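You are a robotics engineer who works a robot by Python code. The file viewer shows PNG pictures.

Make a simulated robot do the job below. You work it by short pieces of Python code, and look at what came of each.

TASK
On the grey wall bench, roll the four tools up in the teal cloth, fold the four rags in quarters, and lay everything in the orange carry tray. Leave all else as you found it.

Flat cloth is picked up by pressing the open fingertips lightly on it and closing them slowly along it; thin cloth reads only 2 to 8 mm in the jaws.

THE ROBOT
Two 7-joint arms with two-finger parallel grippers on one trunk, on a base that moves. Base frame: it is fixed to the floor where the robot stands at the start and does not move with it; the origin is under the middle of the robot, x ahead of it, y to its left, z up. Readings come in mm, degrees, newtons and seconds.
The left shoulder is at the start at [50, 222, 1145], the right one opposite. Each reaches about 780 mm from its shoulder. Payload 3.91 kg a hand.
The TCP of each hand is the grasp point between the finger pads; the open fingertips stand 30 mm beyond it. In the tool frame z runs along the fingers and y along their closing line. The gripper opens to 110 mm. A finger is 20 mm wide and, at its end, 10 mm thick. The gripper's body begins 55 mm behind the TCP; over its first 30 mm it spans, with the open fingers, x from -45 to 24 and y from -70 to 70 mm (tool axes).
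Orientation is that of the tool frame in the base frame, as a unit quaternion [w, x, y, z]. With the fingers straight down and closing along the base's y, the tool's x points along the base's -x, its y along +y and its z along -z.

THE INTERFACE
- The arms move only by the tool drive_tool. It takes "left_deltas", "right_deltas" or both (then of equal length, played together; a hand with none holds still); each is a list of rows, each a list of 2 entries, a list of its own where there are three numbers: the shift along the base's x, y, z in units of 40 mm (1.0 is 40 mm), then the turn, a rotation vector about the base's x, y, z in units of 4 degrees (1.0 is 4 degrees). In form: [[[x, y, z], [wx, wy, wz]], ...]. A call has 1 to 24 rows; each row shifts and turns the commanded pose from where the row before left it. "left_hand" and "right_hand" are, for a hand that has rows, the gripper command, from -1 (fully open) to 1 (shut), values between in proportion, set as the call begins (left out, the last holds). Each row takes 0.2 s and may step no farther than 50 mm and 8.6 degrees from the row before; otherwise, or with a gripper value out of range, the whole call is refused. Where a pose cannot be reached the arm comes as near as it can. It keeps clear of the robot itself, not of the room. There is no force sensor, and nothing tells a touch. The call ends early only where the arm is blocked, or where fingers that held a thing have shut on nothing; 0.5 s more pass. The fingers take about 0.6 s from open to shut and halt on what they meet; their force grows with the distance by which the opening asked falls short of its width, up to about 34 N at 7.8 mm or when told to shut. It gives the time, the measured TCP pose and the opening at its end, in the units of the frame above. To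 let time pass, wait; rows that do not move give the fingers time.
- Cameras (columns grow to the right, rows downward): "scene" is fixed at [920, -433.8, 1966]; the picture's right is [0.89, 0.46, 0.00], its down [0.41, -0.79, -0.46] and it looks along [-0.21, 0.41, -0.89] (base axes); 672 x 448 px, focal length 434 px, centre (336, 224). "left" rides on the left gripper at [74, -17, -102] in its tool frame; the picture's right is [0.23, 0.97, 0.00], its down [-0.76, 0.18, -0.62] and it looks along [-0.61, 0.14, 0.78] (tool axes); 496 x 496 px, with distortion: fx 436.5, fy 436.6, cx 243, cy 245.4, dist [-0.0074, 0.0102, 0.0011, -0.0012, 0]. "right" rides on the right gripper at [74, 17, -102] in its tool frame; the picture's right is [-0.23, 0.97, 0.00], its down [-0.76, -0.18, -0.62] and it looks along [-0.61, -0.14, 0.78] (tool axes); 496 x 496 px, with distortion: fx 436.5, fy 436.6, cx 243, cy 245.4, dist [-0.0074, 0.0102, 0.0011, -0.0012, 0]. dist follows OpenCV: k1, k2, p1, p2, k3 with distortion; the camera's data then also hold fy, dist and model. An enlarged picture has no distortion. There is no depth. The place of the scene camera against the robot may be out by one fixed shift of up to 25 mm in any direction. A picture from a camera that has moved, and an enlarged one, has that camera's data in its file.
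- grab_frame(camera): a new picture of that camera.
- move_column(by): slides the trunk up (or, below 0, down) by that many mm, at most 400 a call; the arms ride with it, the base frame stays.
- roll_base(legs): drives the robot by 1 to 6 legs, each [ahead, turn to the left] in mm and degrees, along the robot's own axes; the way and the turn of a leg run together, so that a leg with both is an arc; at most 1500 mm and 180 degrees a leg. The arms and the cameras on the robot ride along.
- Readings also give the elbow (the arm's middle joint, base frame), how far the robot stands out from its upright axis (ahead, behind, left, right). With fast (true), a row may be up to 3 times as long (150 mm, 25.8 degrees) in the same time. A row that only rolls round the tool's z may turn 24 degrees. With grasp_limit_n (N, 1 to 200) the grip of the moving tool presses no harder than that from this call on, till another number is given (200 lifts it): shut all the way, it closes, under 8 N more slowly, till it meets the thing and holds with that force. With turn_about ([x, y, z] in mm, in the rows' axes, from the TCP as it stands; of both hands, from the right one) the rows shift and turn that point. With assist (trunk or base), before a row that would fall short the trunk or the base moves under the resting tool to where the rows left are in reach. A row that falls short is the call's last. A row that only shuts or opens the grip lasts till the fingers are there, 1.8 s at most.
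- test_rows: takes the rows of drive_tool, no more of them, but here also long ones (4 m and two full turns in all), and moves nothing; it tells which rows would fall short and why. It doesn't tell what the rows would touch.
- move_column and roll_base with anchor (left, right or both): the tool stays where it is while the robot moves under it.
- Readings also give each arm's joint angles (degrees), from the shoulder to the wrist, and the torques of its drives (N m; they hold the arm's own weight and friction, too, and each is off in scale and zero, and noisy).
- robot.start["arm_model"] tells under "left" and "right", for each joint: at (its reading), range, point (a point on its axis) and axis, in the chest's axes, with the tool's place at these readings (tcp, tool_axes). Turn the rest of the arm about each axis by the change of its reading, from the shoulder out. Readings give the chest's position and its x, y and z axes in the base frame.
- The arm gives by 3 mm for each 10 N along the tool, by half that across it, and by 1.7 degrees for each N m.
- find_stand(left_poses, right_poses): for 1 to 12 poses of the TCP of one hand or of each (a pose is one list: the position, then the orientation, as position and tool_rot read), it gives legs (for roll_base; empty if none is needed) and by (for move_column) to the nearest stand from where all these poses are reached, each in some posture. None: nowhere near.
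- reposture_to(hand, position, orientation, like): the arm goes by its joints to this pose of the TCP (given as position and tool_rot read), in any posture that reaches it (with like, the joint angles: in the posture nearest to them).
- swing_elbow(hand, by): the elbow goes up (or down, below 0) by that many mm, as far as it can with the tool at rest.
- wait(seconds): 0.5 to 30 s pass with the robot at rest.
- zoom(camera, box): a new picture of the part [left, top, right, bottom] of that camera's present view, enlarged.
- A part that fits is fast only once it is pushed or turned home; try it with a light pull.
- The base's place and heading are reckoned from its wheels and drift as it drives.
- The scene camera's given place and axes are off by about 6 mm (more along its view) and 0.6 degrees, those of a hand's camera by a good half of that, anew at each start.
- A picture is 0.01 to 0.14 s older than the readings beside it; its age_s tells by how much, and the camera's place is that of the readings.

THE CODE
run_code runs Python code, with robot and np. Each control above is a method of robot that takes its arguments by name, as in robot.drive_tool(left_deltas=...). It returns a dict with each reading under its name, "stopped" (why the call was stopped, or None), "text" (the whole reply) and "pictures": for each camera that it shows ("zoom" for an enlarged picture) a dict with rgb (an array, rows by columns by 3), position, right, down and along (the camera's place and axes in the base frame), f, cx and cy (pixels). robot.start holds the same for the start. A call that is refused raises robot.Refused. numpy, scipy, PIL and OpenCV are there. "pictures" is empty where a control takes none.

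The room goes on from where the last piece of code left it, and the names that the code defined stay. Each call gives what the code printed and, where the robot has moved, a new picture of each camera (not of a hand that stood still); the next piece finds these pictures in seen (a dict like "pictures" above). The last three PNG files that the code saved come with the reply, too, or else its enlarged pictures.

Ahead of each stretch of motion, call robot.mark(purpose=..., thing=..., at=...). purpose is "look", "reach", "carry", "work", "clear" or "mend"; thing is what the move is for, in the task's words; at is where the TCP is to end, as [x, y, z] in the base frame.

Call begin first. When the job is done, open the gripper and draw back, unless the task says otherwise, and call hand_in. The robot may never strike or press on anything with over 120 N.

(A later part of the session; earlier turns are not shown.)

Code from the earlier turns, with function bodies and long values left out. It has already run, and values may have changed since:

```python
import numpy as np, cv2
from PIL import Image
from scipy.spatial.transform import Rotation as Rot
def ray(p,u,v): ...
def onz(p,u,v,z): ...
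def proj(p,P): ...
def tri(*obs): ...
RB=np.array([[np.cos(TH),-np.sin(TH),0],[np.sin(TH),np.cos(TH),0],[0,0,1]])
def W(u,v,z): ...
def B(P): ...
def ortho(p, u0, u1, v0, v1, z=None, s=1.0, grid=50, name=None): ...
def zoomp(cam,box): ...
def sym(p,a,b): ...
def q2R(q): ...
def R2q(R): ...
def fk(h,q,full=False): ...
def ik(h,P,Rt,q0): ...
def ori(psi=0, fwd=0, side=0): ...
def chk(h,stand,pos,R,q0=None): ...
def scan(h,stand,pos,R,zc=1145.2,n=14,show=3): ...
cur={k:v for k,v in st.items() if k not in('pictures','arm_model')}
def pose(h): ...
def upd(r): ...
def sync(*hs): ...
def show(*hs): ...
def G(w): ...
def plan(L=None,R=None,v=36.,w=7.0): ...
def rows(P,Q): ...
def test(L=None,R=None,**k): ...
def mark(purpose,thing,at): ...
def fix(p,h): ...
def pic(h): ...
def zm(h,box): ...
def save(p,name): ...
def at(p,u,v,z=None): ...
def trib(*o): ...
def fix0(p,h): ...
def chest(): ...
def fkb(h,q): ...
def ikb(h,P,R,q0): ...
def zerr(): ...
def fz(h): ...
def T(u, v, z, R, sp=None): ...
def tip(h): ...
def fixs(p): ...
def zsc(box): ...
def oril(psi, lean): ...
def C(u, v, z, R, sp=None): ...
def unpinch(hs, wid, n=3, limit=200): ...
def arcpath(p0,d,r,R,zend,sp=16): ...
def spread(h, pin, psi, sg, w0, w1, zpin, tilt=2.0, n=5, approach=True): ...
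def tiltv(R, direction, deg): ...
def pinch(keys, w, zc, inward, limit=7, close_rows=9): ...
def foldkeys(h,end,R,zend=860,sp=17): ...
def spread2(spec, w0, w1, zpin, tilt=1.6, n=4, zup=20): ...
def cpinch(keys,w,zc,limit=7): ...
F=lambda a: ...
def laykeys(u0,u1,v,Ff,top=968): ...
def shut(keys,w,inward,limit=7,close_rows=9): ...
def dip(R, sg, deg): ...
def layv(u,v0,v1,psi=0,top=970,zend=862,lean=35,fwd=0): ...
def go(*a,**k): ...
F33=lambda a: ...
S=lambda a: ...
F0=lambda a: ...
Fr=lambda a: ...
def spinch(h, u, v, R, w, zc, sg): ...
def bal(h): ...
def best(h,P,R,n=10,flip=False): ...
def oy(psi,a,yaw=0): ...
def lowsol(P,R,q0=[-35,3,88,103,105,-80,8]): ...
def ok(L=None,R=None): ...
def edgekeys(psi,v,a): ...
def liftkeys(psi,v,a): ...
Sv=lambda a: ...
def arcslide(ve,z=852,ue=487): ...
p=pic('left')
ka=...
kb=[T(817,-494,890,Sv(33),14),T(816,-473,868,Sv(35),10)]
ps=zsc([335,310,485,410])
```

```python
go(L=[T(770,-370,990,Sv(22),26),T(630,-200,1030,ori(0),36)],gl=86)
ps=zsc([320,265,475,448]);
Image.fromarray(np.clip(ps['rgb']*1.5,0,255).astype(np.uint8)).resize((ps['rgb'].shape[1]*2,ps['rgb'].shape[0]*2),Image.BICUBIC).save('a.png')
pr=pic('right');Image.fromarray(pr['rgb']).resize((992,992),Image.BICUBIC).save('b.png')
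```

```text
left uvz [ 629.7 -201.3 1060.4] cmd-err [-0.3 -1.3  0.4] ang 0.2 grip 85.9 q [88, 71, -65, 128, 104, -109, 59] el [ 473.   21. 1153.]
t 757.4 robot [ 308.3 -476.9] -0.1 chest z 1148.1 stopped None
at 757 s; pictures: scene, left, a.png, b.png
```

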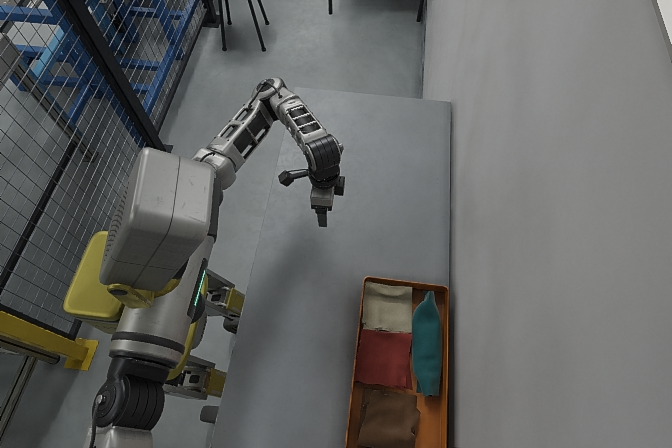

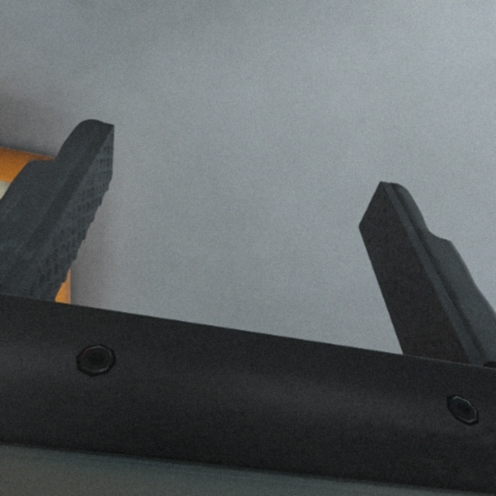

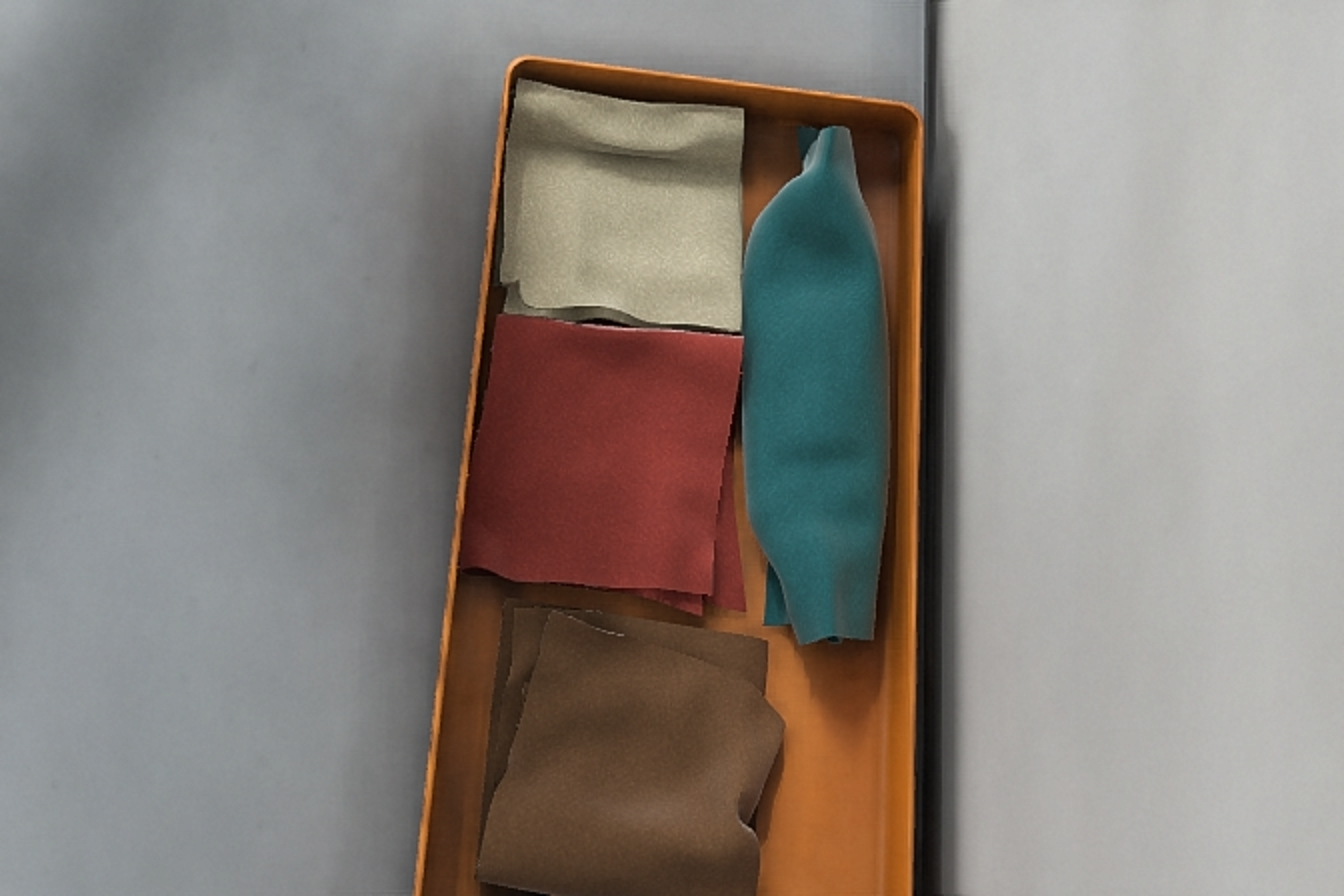

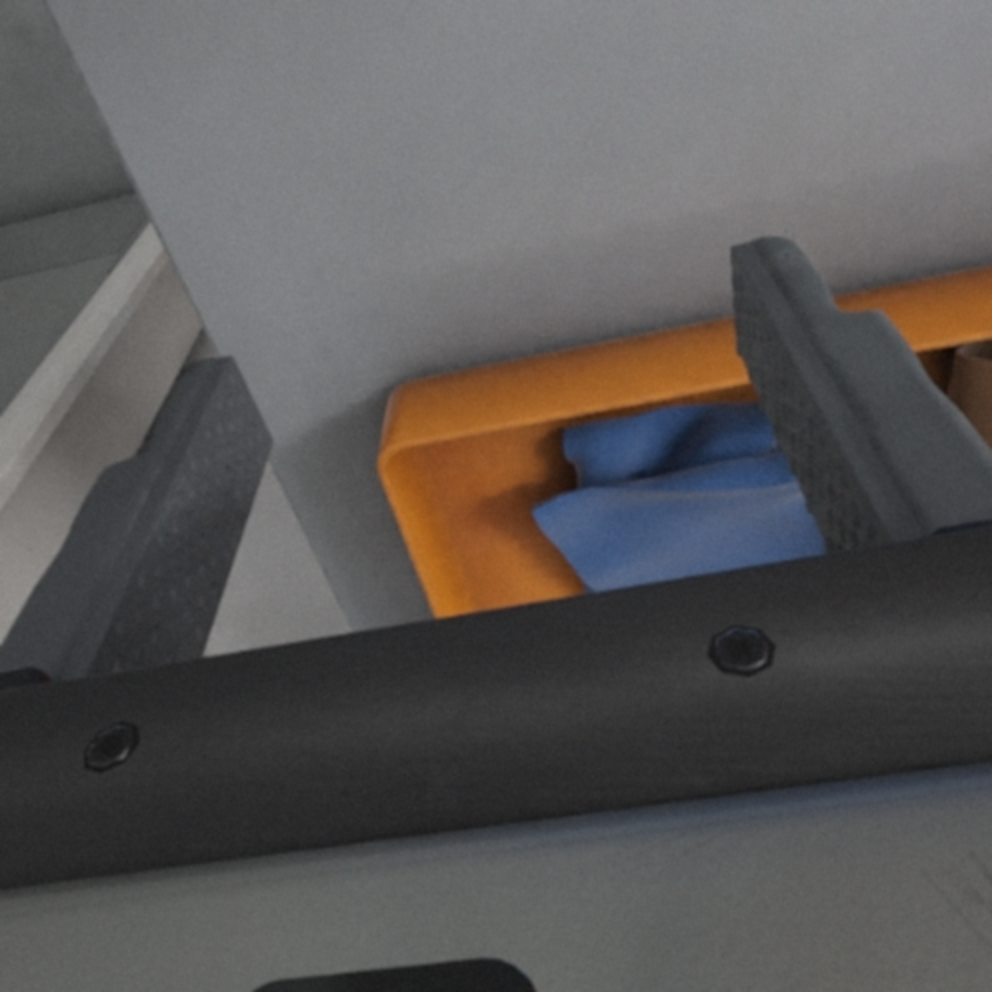

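```python
mark('look','blue rag',(845,-795,1030))
go(R=[T(845,-795,1000,ori(0),36)],gr=100)
pr=pic('right');Image.fromarray(pr['rgb']).resize((992,992),Image.BICUBIC).save('b.png')
ortho(pr,720,980,-930,-670,z=860,s=3.5,name='c.png');
```

```text
right uvz [ 845.2 -795.1 1029.8] cmd-err [ 0.2 -0.1 -0.2] ang 0.1 grip 100.1 q [108, 44, -106, 70, -77, 91, -156] el [ 575. -895. 1211.]
t 759.0 robot [ 308.3 -476.9] -0.1 chest z 1148.2 stopped None
at 759 s; pictures: scene, right, b.png, c.png
```

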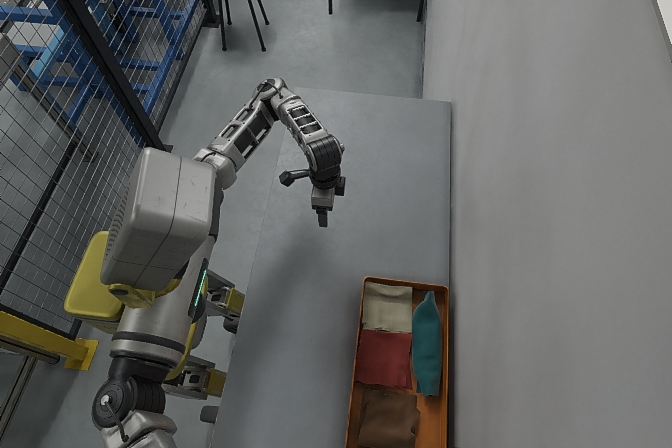

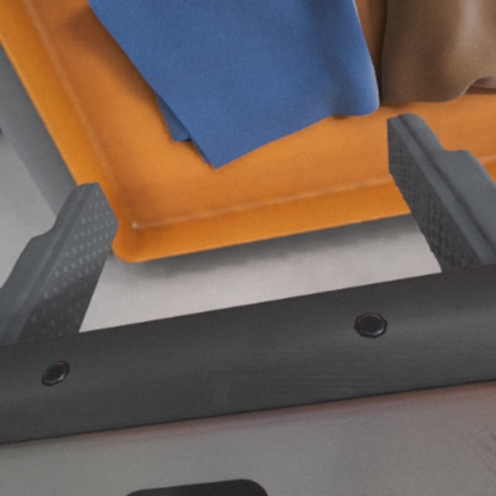

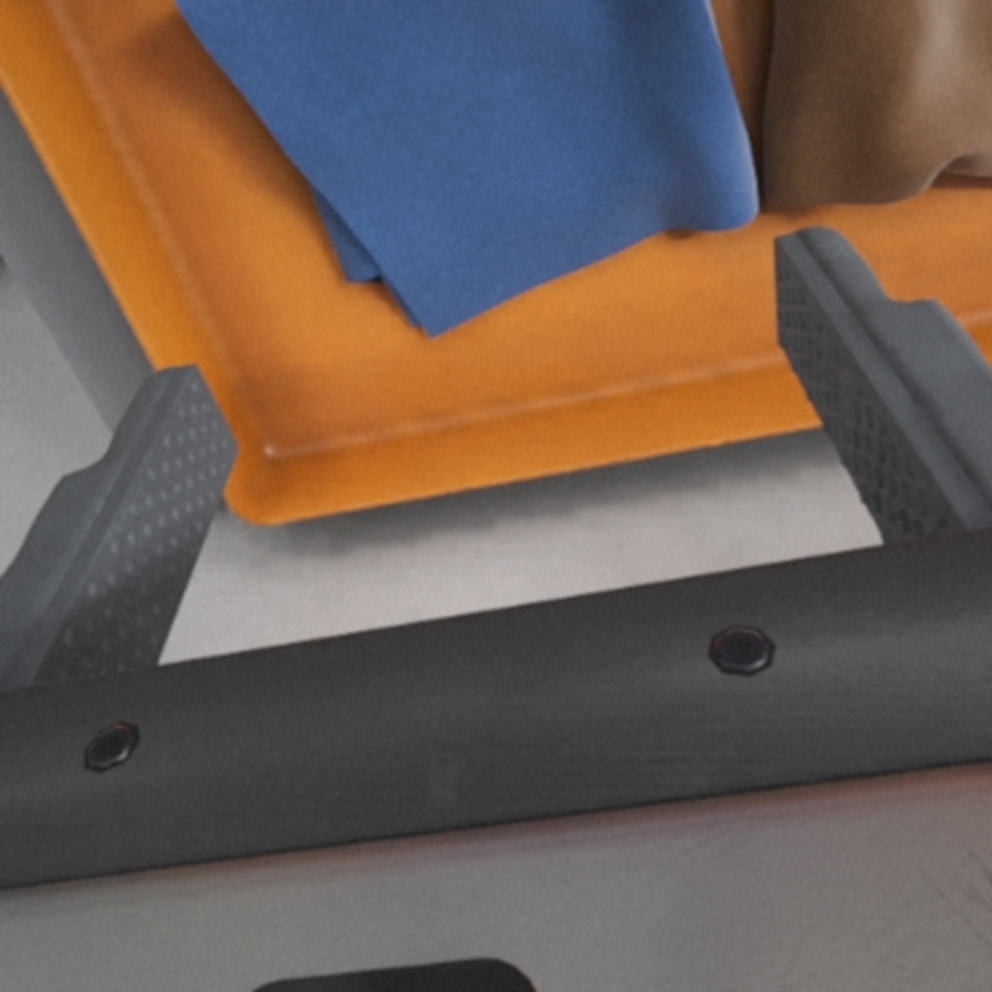

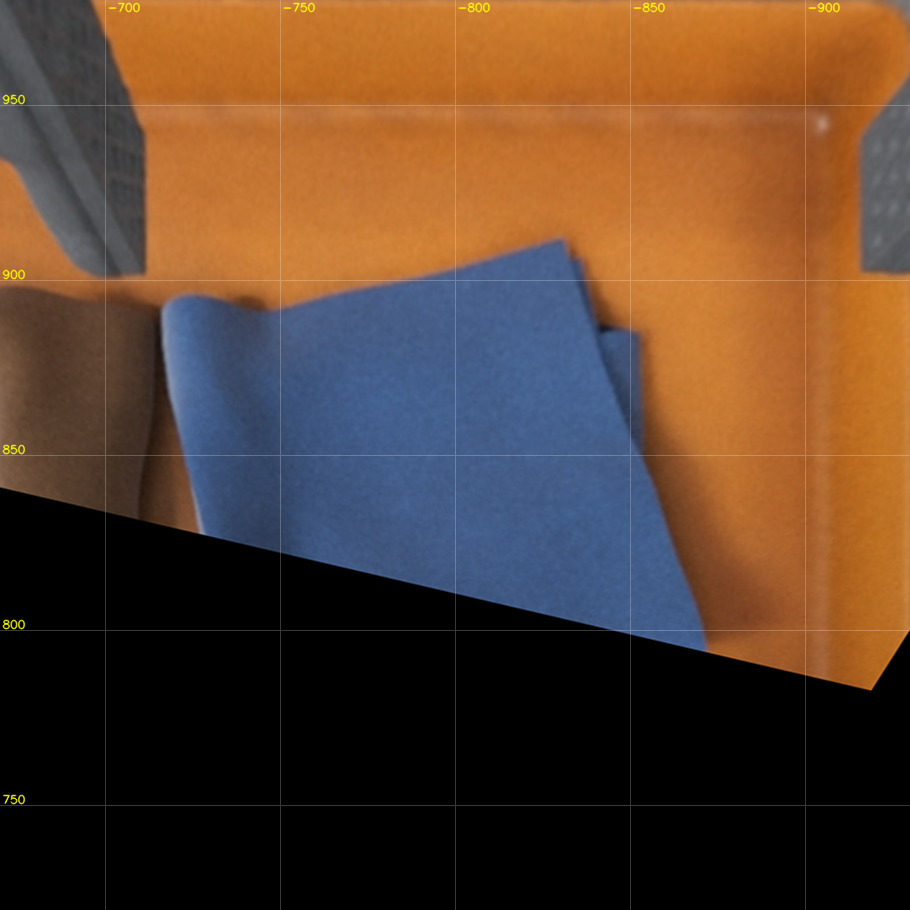

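```python
pr0=pr
go(R=[T(770,-825,985,ori(0),30)],gr=100)
pr=pic('right');Image.fromarray(pr['rgb']).resize((992,992),Image.BICUBIC).save('b.png')
ortho(pr,720,980,-930,-670,z=860,s=3.5,name='c.png');
```

```text
right uvz [ 770.1 -825.2 1015. ] cmd-err [ 0.1 -0.2  0. ] ang 0.5 grip 100.1 q [112, 61, -109, 93, -80, 89, -150] el [ 508. -951. 1202.]
t 760.0 robot [ 308.3 -476.9] -0.1 chest z 1148.0 stopped None
at 760 s; pictures: scene, right, b.png, c.png
```

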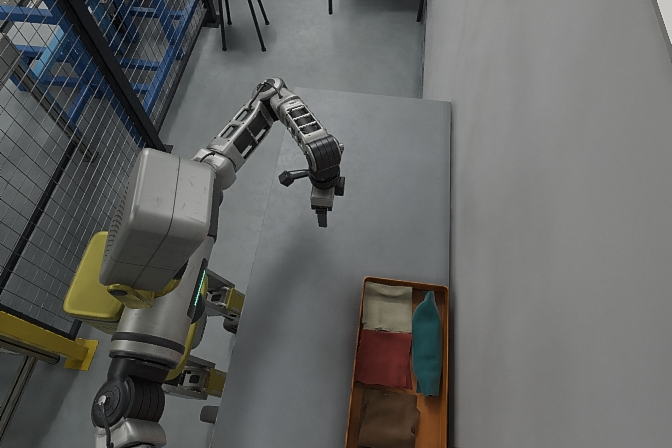

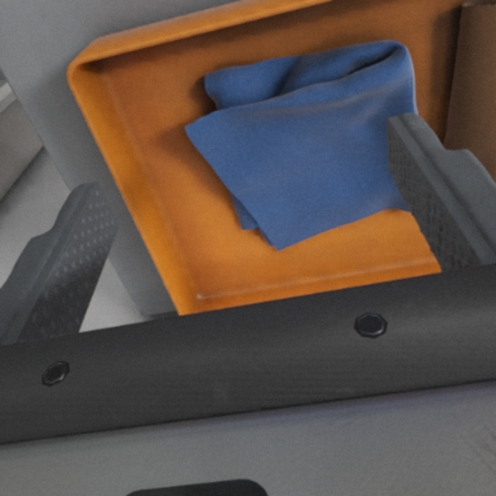

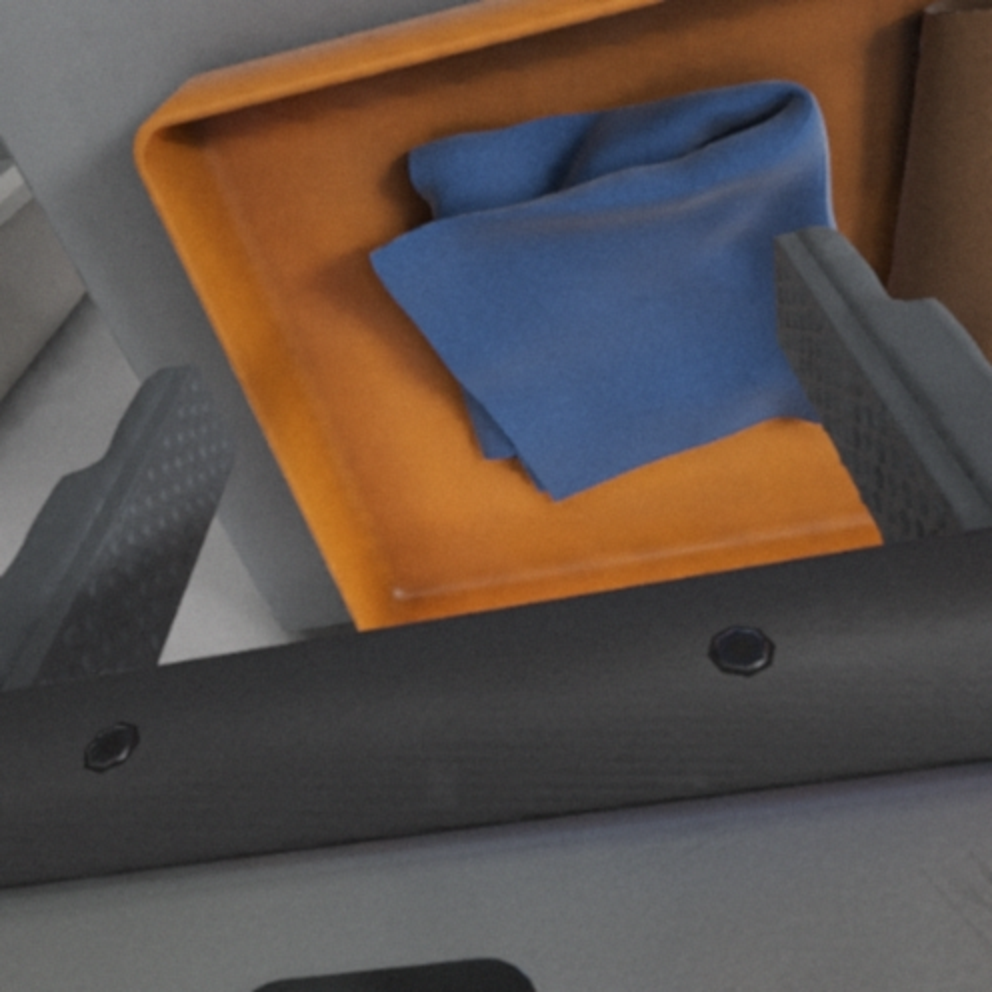

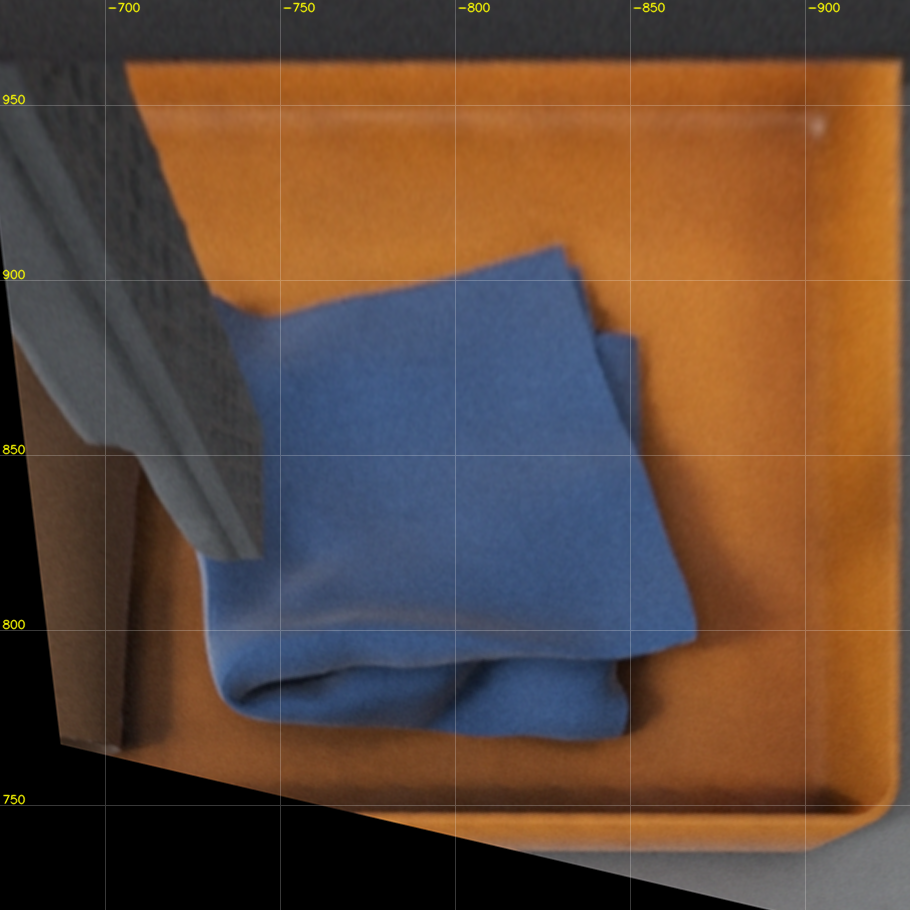

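```python
pk=dict(pr);pk['position']=np.array(pr['position'])+RB@np.array([649.9-770.1,-850.8+825.2,1029.9-1015.0])
def tr2(a,pa,b,pb):
    o1,d1=ray(a,*pa);o2,d2=ray(b,*pb);d1=d1/np.linalg.norm(d1);d2=d2/np.linalg.norm(d2)
    t=np.linalg.lstsq(np.c_[d1,-d2],o2-o1,rcond=None)[0];X1=o1+t[0]*d1;X2=o2+t[1]*d2
    return B((X1+X2)/2).round(1),round(float(np.linalg.norm(X1-X2)),1)
print('top near corner',tr2(pr,(185.3,128),pk,(266.5,256)))
print('bottom near corner',tr2(pr,(204.5,76.5),pk,(282,215)))
print('top far corner',tr2(pr,(278.5,250),pr0,(216,168)))
print('bottom far corner',tr2(pr,(242.5,229.5),pr0,(174,140.5)))
z=zm('right',[165,25,345,205])
im=np.clip((z['rgb'].astype(float)-20)*1.6,0,255).astype(np.uint8)
Image.fromarray(im).resize((992,992),Image.BICUBIC).save('b.png')
```

```text
top near corner (array([ 792. , -864.5,  876.5]), 0.3)
bottom near corner (array([ 772.1, -847.9,  854.9]), 1.0)
top far corner (array([ 913. , -830. ,  856.5]), 1.2)
bottom far corner (array([ 885.4, -852.1,  858.6]), 0.5)
at 760 s; pictures: b.png
```

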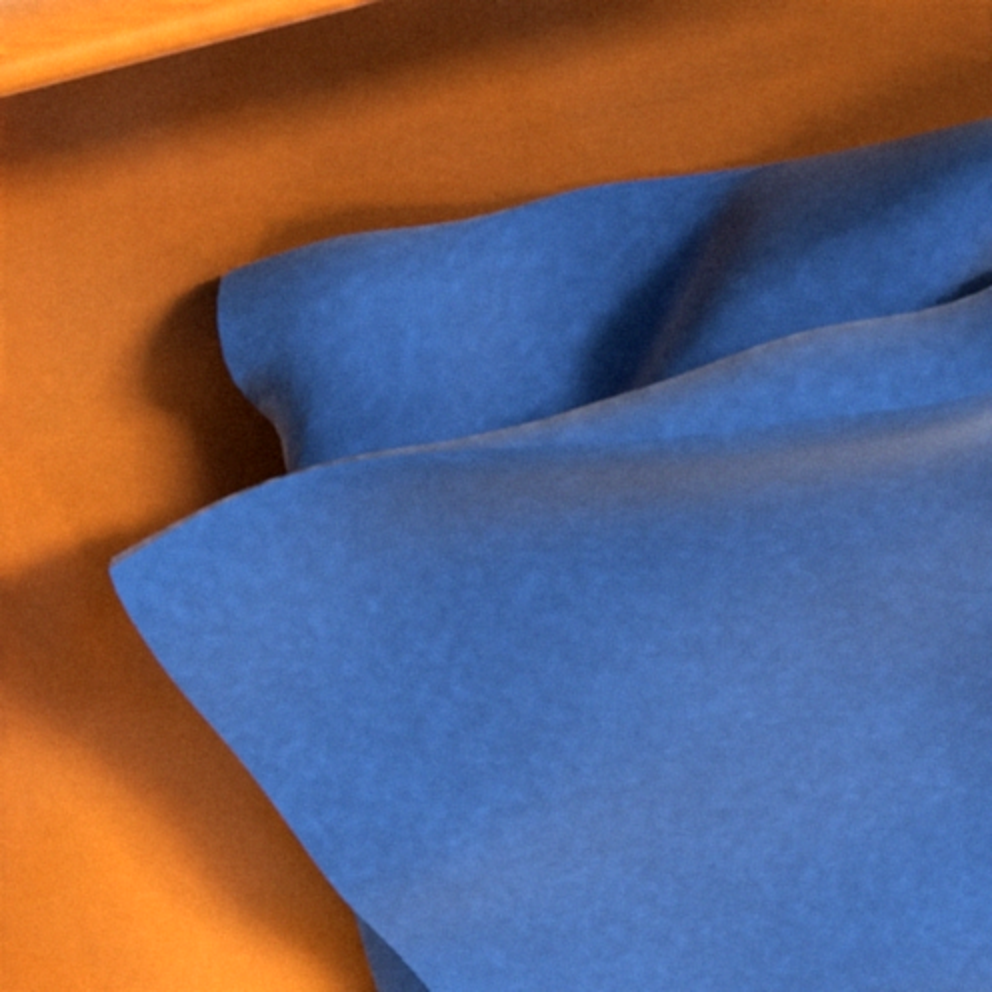

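```python
def Ry(yaw,a): return Rot.from_euler('z',yaw,degrees=True).as_matrix()@ori(0,0,a)
Rb=Ry(8,38);yv=Rb[:,1];zv=Rb[:,2];w=36
low=np.array([799,-855,863.]);c0=low+yv*w/2
kA=[T(*(c0-zv*60+[0,4,6]),Ry(8,32),24),T(*(c0-zv*30),Rb,12)]
kB=[T(*c0,Rb,8)]
kC=[T(799,-849,875,Rb,6),T(790,-842,890,Ry(0,38),6),T(777,-833,890,Ry(-9,38),6),T(772,-860,925,Ry(-9,38),10)]
print(c0.round(1),ok(R=kA+kB+kC))
mark('mend','blue rag',tuple(c0-30*zv))
go(R=kA,gr=w,w=6)
p=pic('right');Image.fromarray(p['rgb']).resize((992,992),Image.BICUBIC).save('b.png')
print('corner',tr2(pr,(185.3,128),pk,(266.5,256)),proj(p,W(792,-864.5,876.5)[None]).round())
```

```text
[ 797.  -841.   874.1] (row 3: joint 7 ; short by 6.0 mm and 2.0 
right uvz [ 788.5 -860.4  980.8] cmd-err [-13.7  17.2  59.4] ang 20.7 grip 36.0 q [94, 63, -94, 76, -71, 88, -172] el [ 507. -957. 1158.]
t 761.2 robot [ 308.3 -476.9] -0.1 chest z 1148.1 stopped None
['right hand out of reach, approached as far as the arm can: row 4 (row 4: joint 7 at its end (1 is at the shoulder); short by 12.0 mm and 4.0 degrees)']
Traceback (most recent call last):
  File "code281", line 9, in <module>
    go(R=kA,gr=w,w=6)
    ~~^^^^^^^^^^^^^^^
  File "code188", line 6, in go
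    print([l for l in t.split('\n') if 'out of reach' in l]);sync();raise RuntimeError('short')
                                                                    ^^^^^^^^^^^^^^^^^^^^^^^^^^^
RuntimeError: short
at 761 s; pictures: scene, right
```

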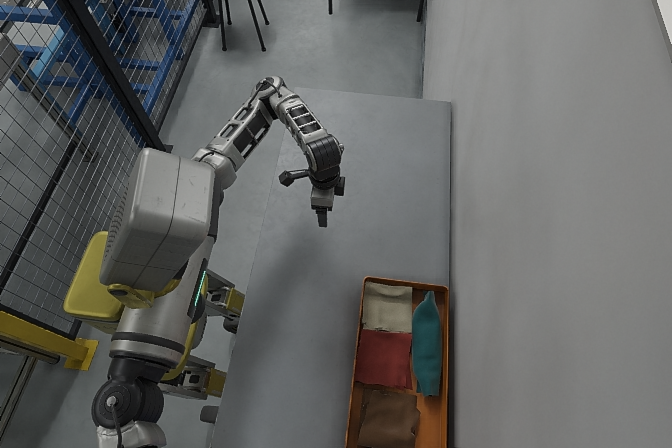

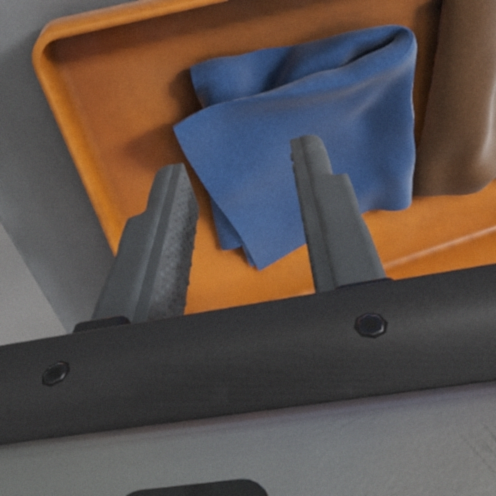

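```python
p=pic('right');print('corner',tr2(pr,(185.3,128),p,(173.5,127)))
Rb=Ry(-30,36);yv=Rb[:,1];zv=Rb[:,2];w=36
hh=np.array([0.5,0.866,0]);Cc=np.array([792,-864.5,0])
low=Cc+12.5*hh+[0,0,862];c0=low+yv*w/2
kA=[T(*(c0-zv*60+[0,2,6]),Ry(-26,30),20),T(*(c0-zv*32),Rb,12)]
kB=[T(*c0,Rb,8)]
kC=[T(*(Cc+14*hh+[0,0,875]),Rb,6),T(791,-845,890,Ry(-38,36),6),T(781,-837,890,Ry(-47,36),6),T(760,-855,925,Ry(-47,36),10)]
t_=ok(R=kA+kB+kC);print(c0.round(1),t_)
if t_=='OK':
    mark('mend','blue rag',tuple(c0-30*zv))
    go(R=kA,gr=w,w=6)
    p=pic('right');Image.fromarray(p['rgb']).resize((992,992),Image.BICUBIC).save('b.png')
    print(proj(p,W(792,-864.5,876.5)[None]).round())
```

```text
corner (array([ 791.8, -864.5,  876.2]), 0.4)
[ 805.5 -841.1  872.6] OK
right uvz [ 787.4 -872.1  923.1] cmd-err [0.1 0.5 0.4] ang 0.6 grip 36.0 q [81, 76, -92, 83, -59, 60, -155] el [ 449. -983. 1133.]
t 764.0 robot [ 308.3 -476.9] -0.1 chest z 1148.1 stopped None
[[193. 167.]]
at 764 s; pictures: scene, right, b.png
```

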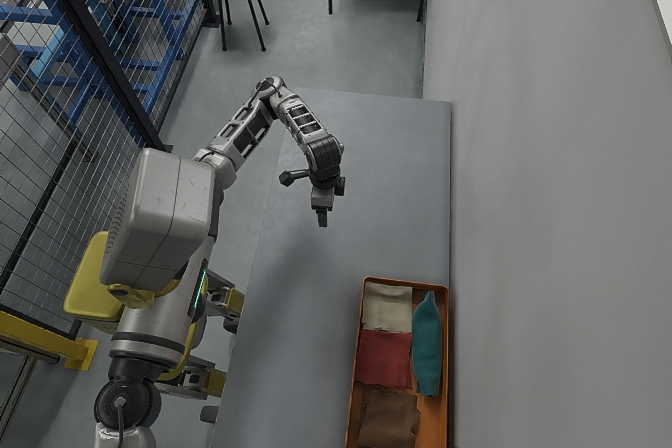

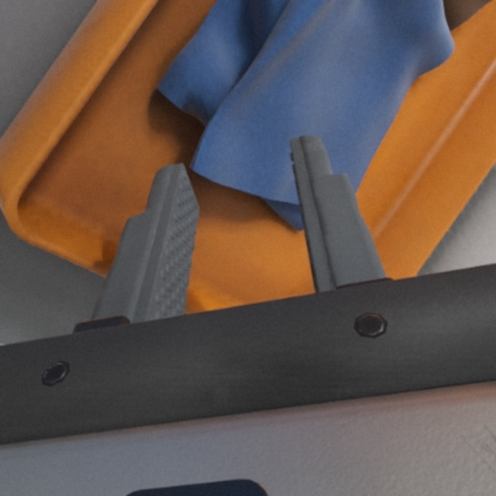

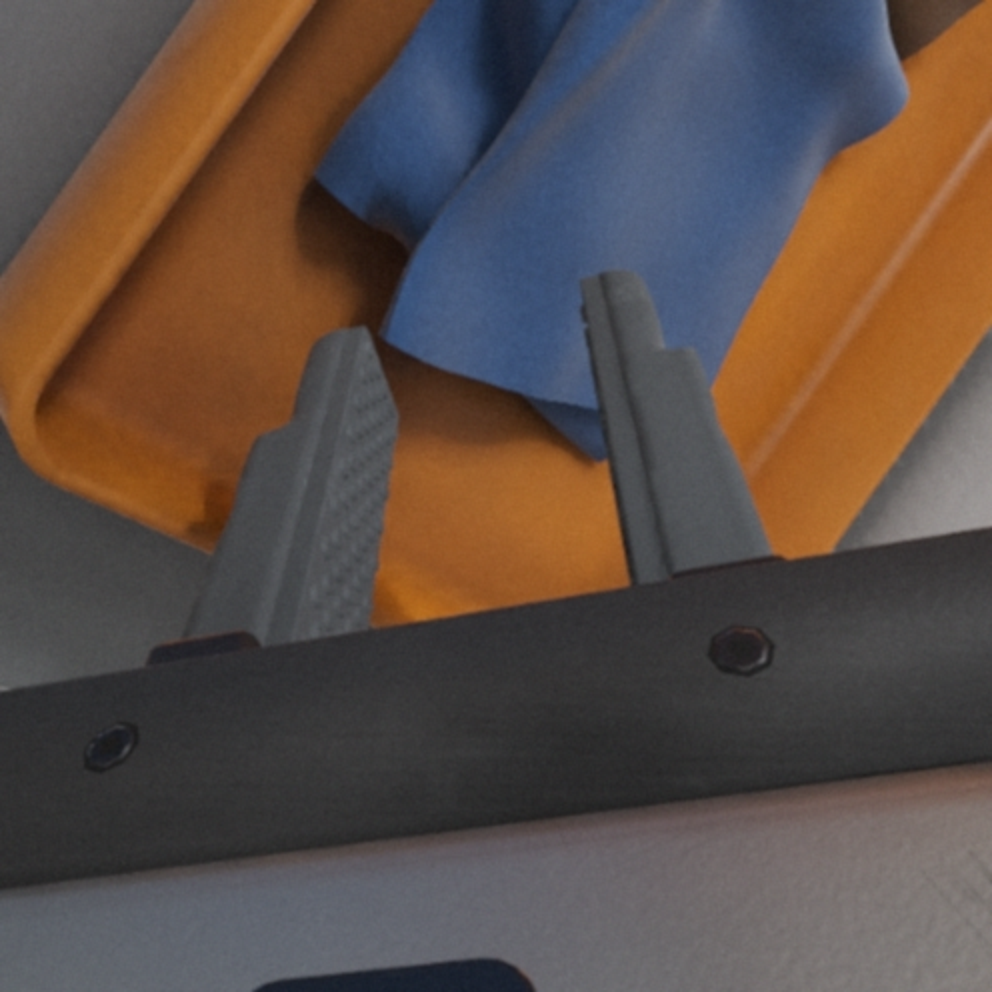

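```python
go(R=[T(*(c0-zv*24-yv*5),Rb,8),T(*(c0-zv*10-yv*4),Rb,8),T(*(c0-yv*1),Rb,6)],gr=w)
p=pic('right');Image.fromarray(p['rgb']).resize((992,992),Image.BICUBIC).save('b.png')
```

```text
right uvz [ 796.6 -856.7  895.9] cmd-err [ 0.3  0.3 -0.4] ang 0.2 grip 36.0 q [78, 72, -93, 81, -58, 56, -155] el [ 464. -978. 1124.]
t 765.4 robot [ 308.3 -476.9] -0.1 chest z 1148.1 stopped None
at 765 s; pictures: scene, right, b.png
```

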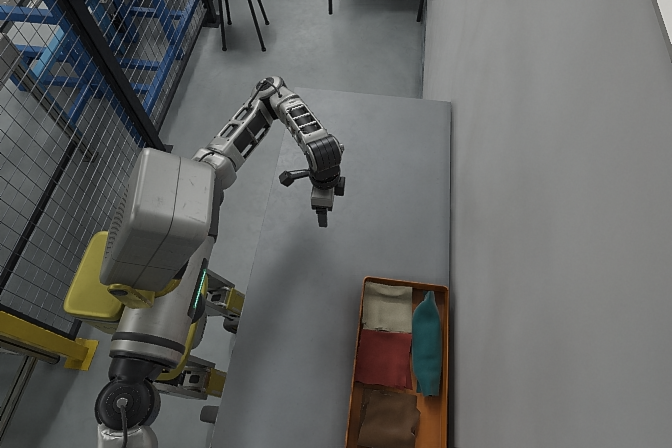

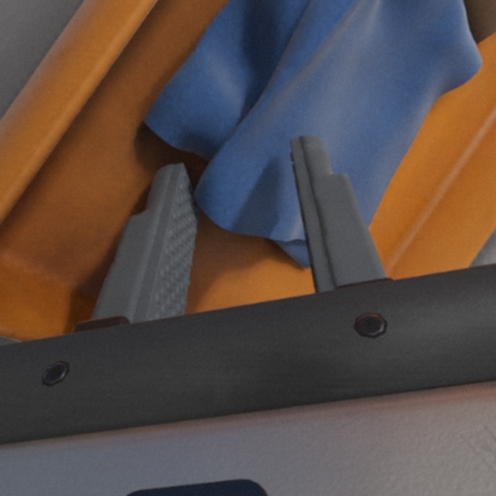

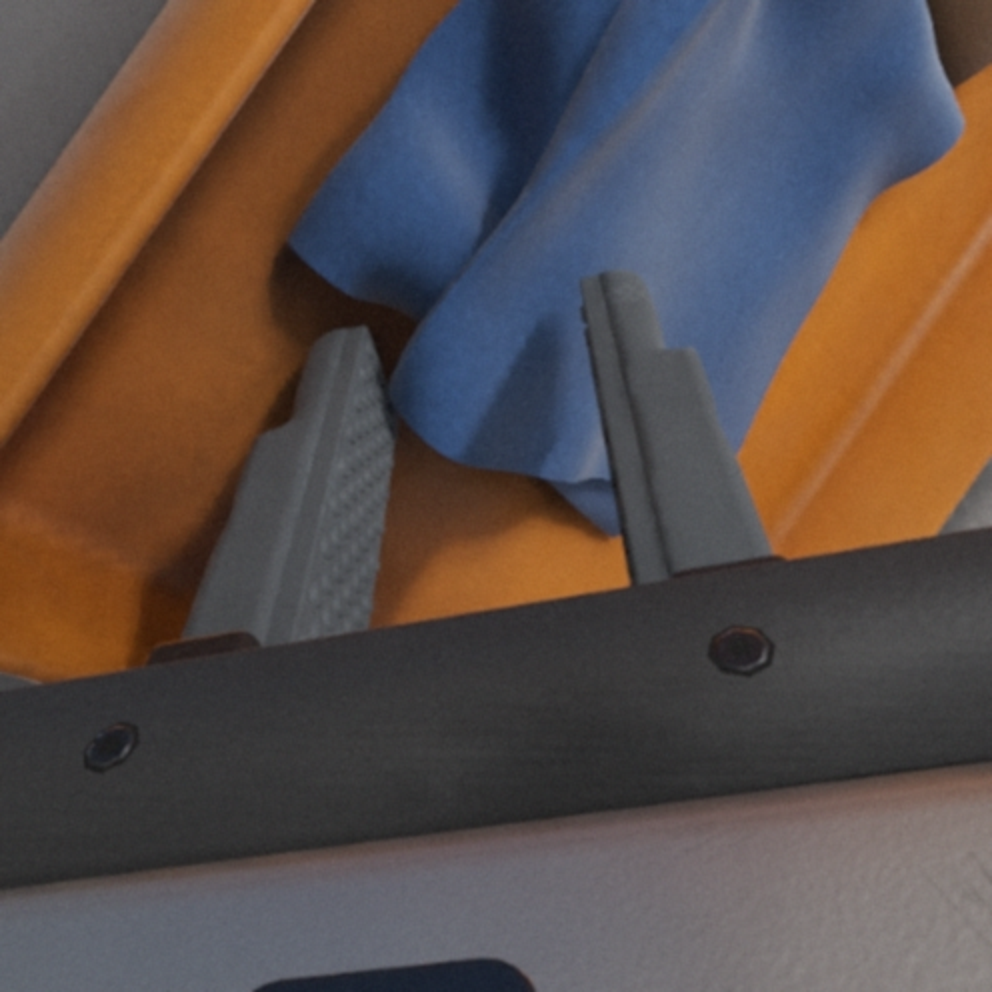

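```python
P_,R_=pose('right');tp=P_+30*R_[:,2]
for z_ in (858,862,866,870,874,878):
    X=at(p,195,199,z_);print(z_,X.round(1),'tool',(R_.T@(X-tp)).round(1))
print('upper tip',(tp+18*R_[:,1]).round(1),'lower',(tp-18*R_[:,1]).round(1))
z=zm('right',[140,100,340,300])
im=np.clip((z['rgb'].astype(float)-20)*1.7,0,255).astype(np.uint8)
Image.fromarray(im).resize((992,992),Image.BICUBIC).save('b.png')
ortho(p,740,940,-920,-700,z=862,s=4,name='c.png');
```

```text
858 [ 804.1 -858.6  858. ] tool [ -7.5 -20.4   2. ]
862 [ 801.3 -858.7  862. ] tool [ -5.1 -19.3  -2.1]
866 [ 798.5 -858.8  866. ] tool [ -2.6 -18.2  -6.2]
870 [ 795.6 -858.9  870. ] tool [ -0.2 -17.1 -10.4]
874 [ 792.8 -859.   874. ] tool [  2.2 -15.9 -14.5]
878 [ 789.9 -859.1  878. ] tool [  4.6 -14.8 -18.6]
upper tip [ 812.7 -828.9  882.1] lower [ 798.  -854.2  861. ]
at 765 s; pictures: b.png, c.png
```

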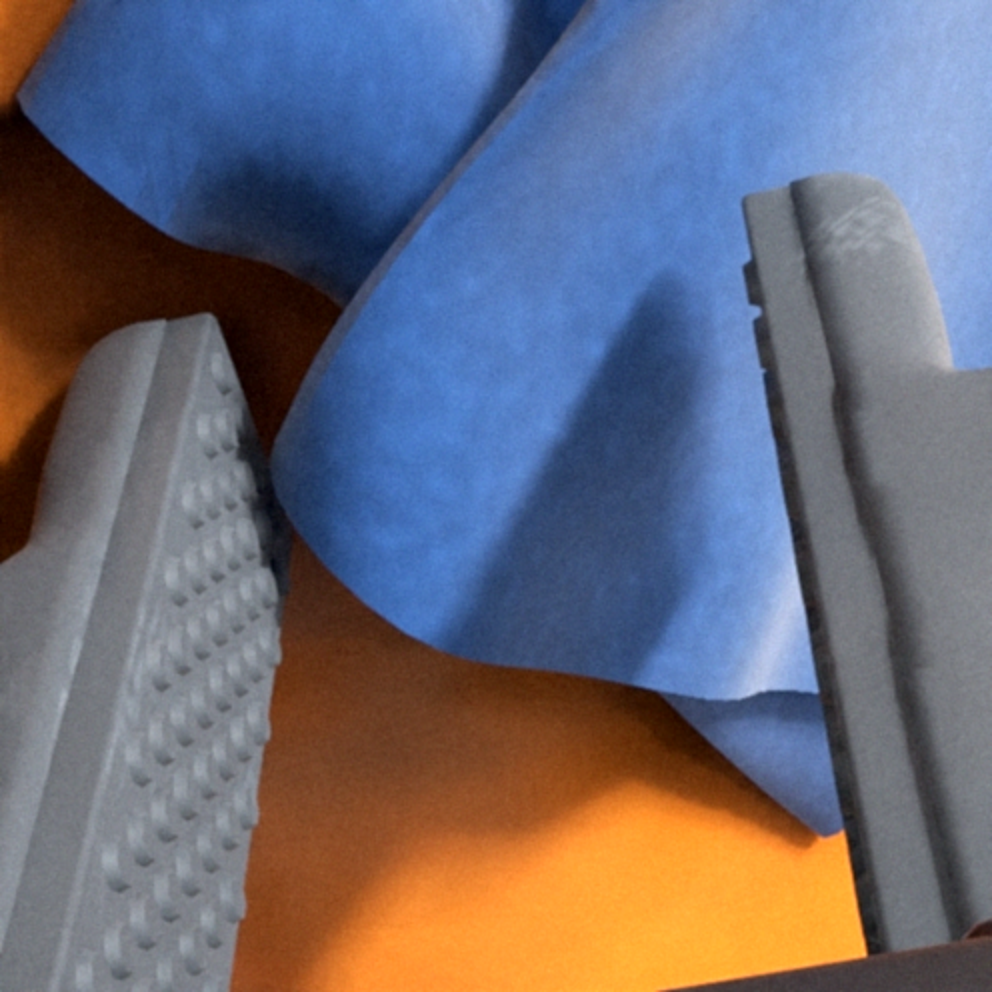

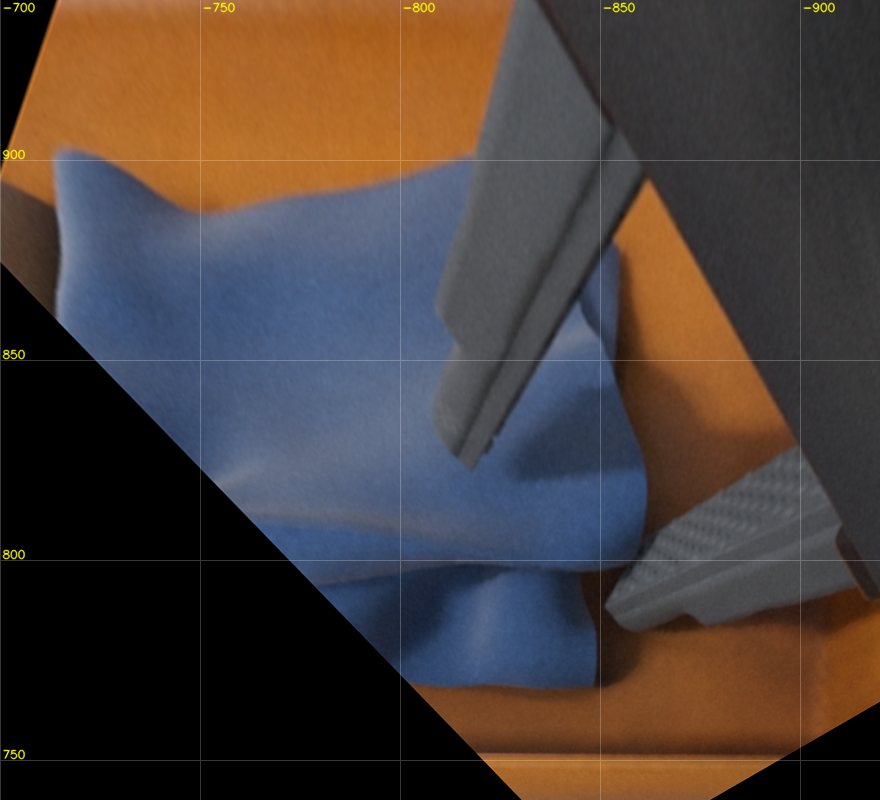

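```python
c1=c0-yv*1-6*hh+[0,0,0.5]
go(R=[T(*c1,Rb,4)],gr=w,quiet=True)
p=pic('right');P_,R_=pose('right');tp=P_+30*R_[:,2]
print(tp.round(1),zerr(),proj(p,W(792,-864.5,876.5)[None]).round())
z=zm('right',[140,100,340,300])
im=np.clip((z['rgb'].astype(float)-20)*1.7,0,255).astype(np.uint8)
Image.fromarray(im).resize((992,992),Image.BICUBIC).save('b.png')
```

```text
[ 802.7 -846.8  872.8] {'left': np.float64(0.0), 'right': np.float64(0.3)} [[200. 204.]]
at 766 s; pictures: scene, right, b.png
```

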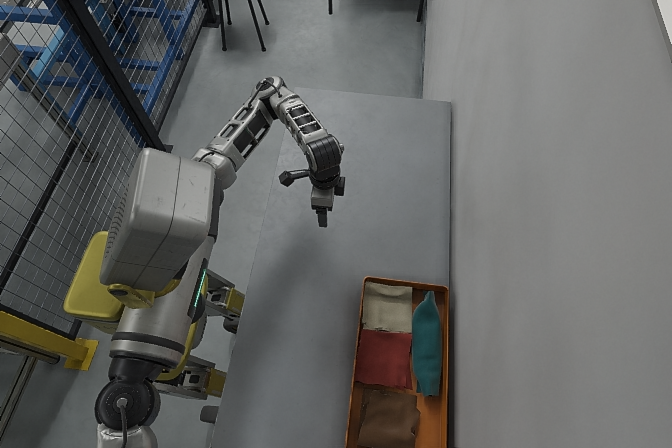

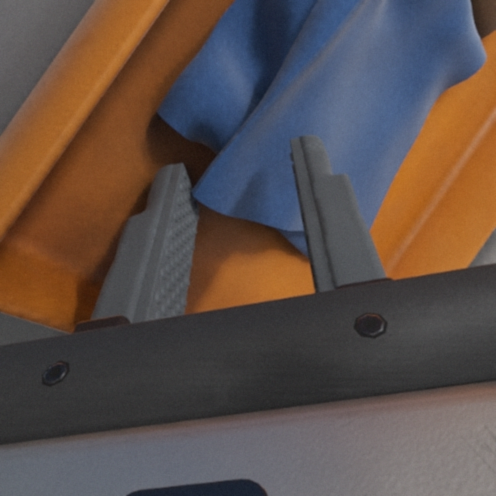

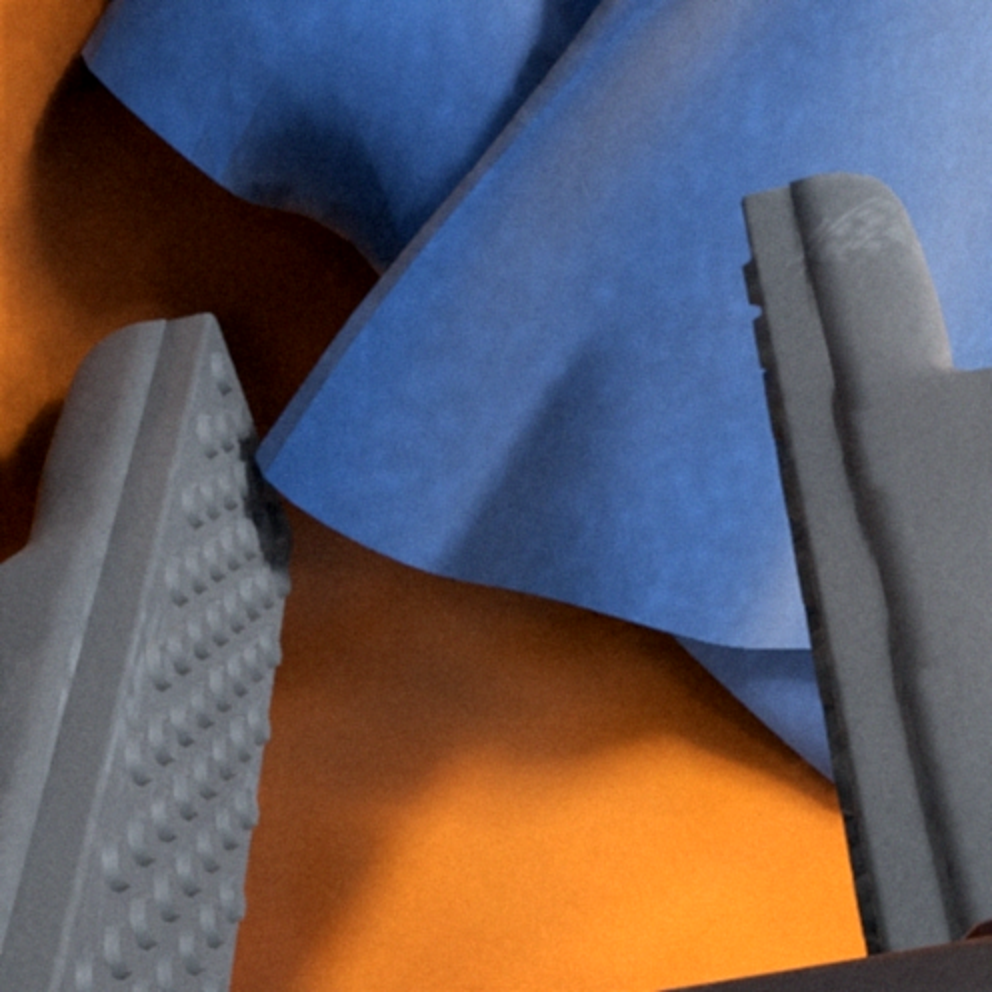

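```python
cg=Cc+16*hh+[0,0,875]
go(R=[T(*cg,Rb,1.5)],gr=0,grasp_limit_n=7,quiet=True)
print(cur['right_grip_width'],tip('right'))
go(R=[T(*(cg+[0,0,6]),Rb,4)],gr=0,grasp_limit_n=20,quiet=True)
print(cur['right_grip_width'],tip('right'))
p=pic('right');Image.fromarray(p['rgb']).resize((992,992),Image.BICUBIC).save('b.png')
```

```text
19.9 [ 800.8 -850.7  875. ]
2.4 [ 800.8 -850.6  880.8]
at 768 s; pictures: scene, right, b.png
```

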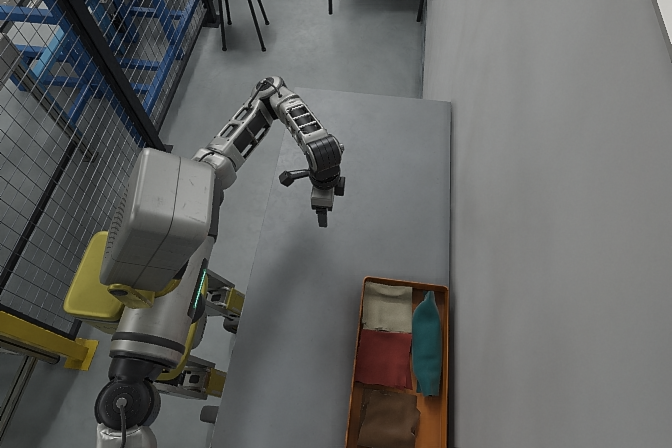

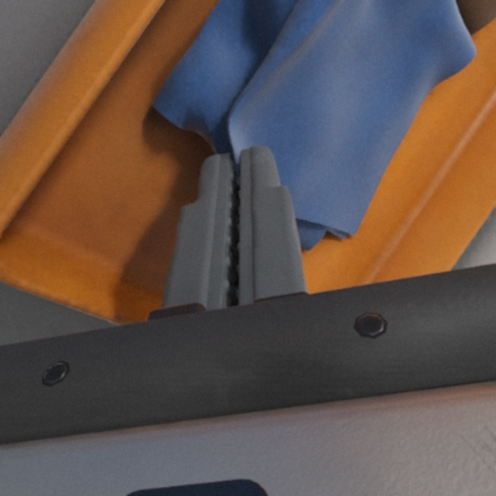

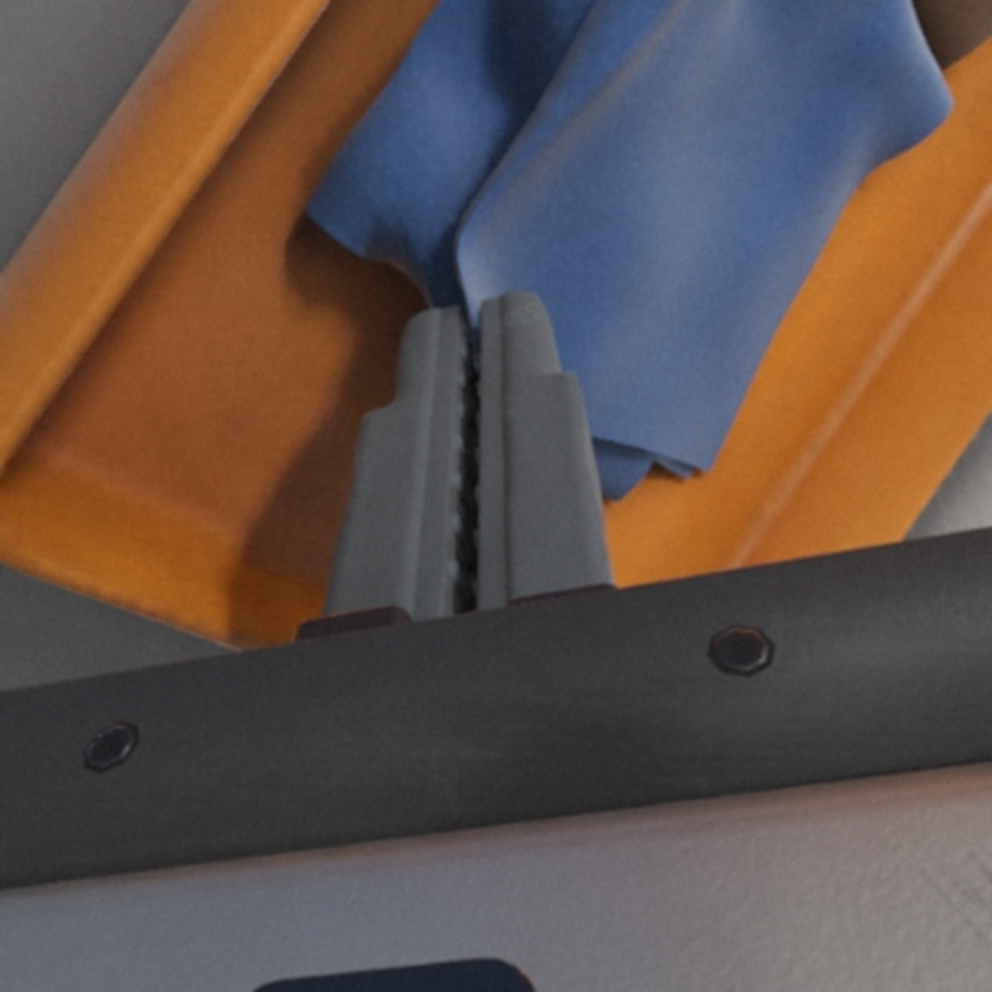

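```python
go(R=[T(792,-850,892,Ry(-36,36),5),T(777,-846,894,Ry(-45,36),5)],gr=0,grasp_limit_n=20,w=3,quiet=True)
print(cur['right_grip_width'],tip('right'))
p=pic('right');Image.fromarray(p['rgb']).resize((992,992),Image.BICUBIC).save('b.png')
ortho(p,740,940,-920,-700,z=858,s=4,name='c.png');
```

```text
2.4 [ 777.  -845.8  893.8]
at 771 s; pictures: scene, right, b.png, c.png
```

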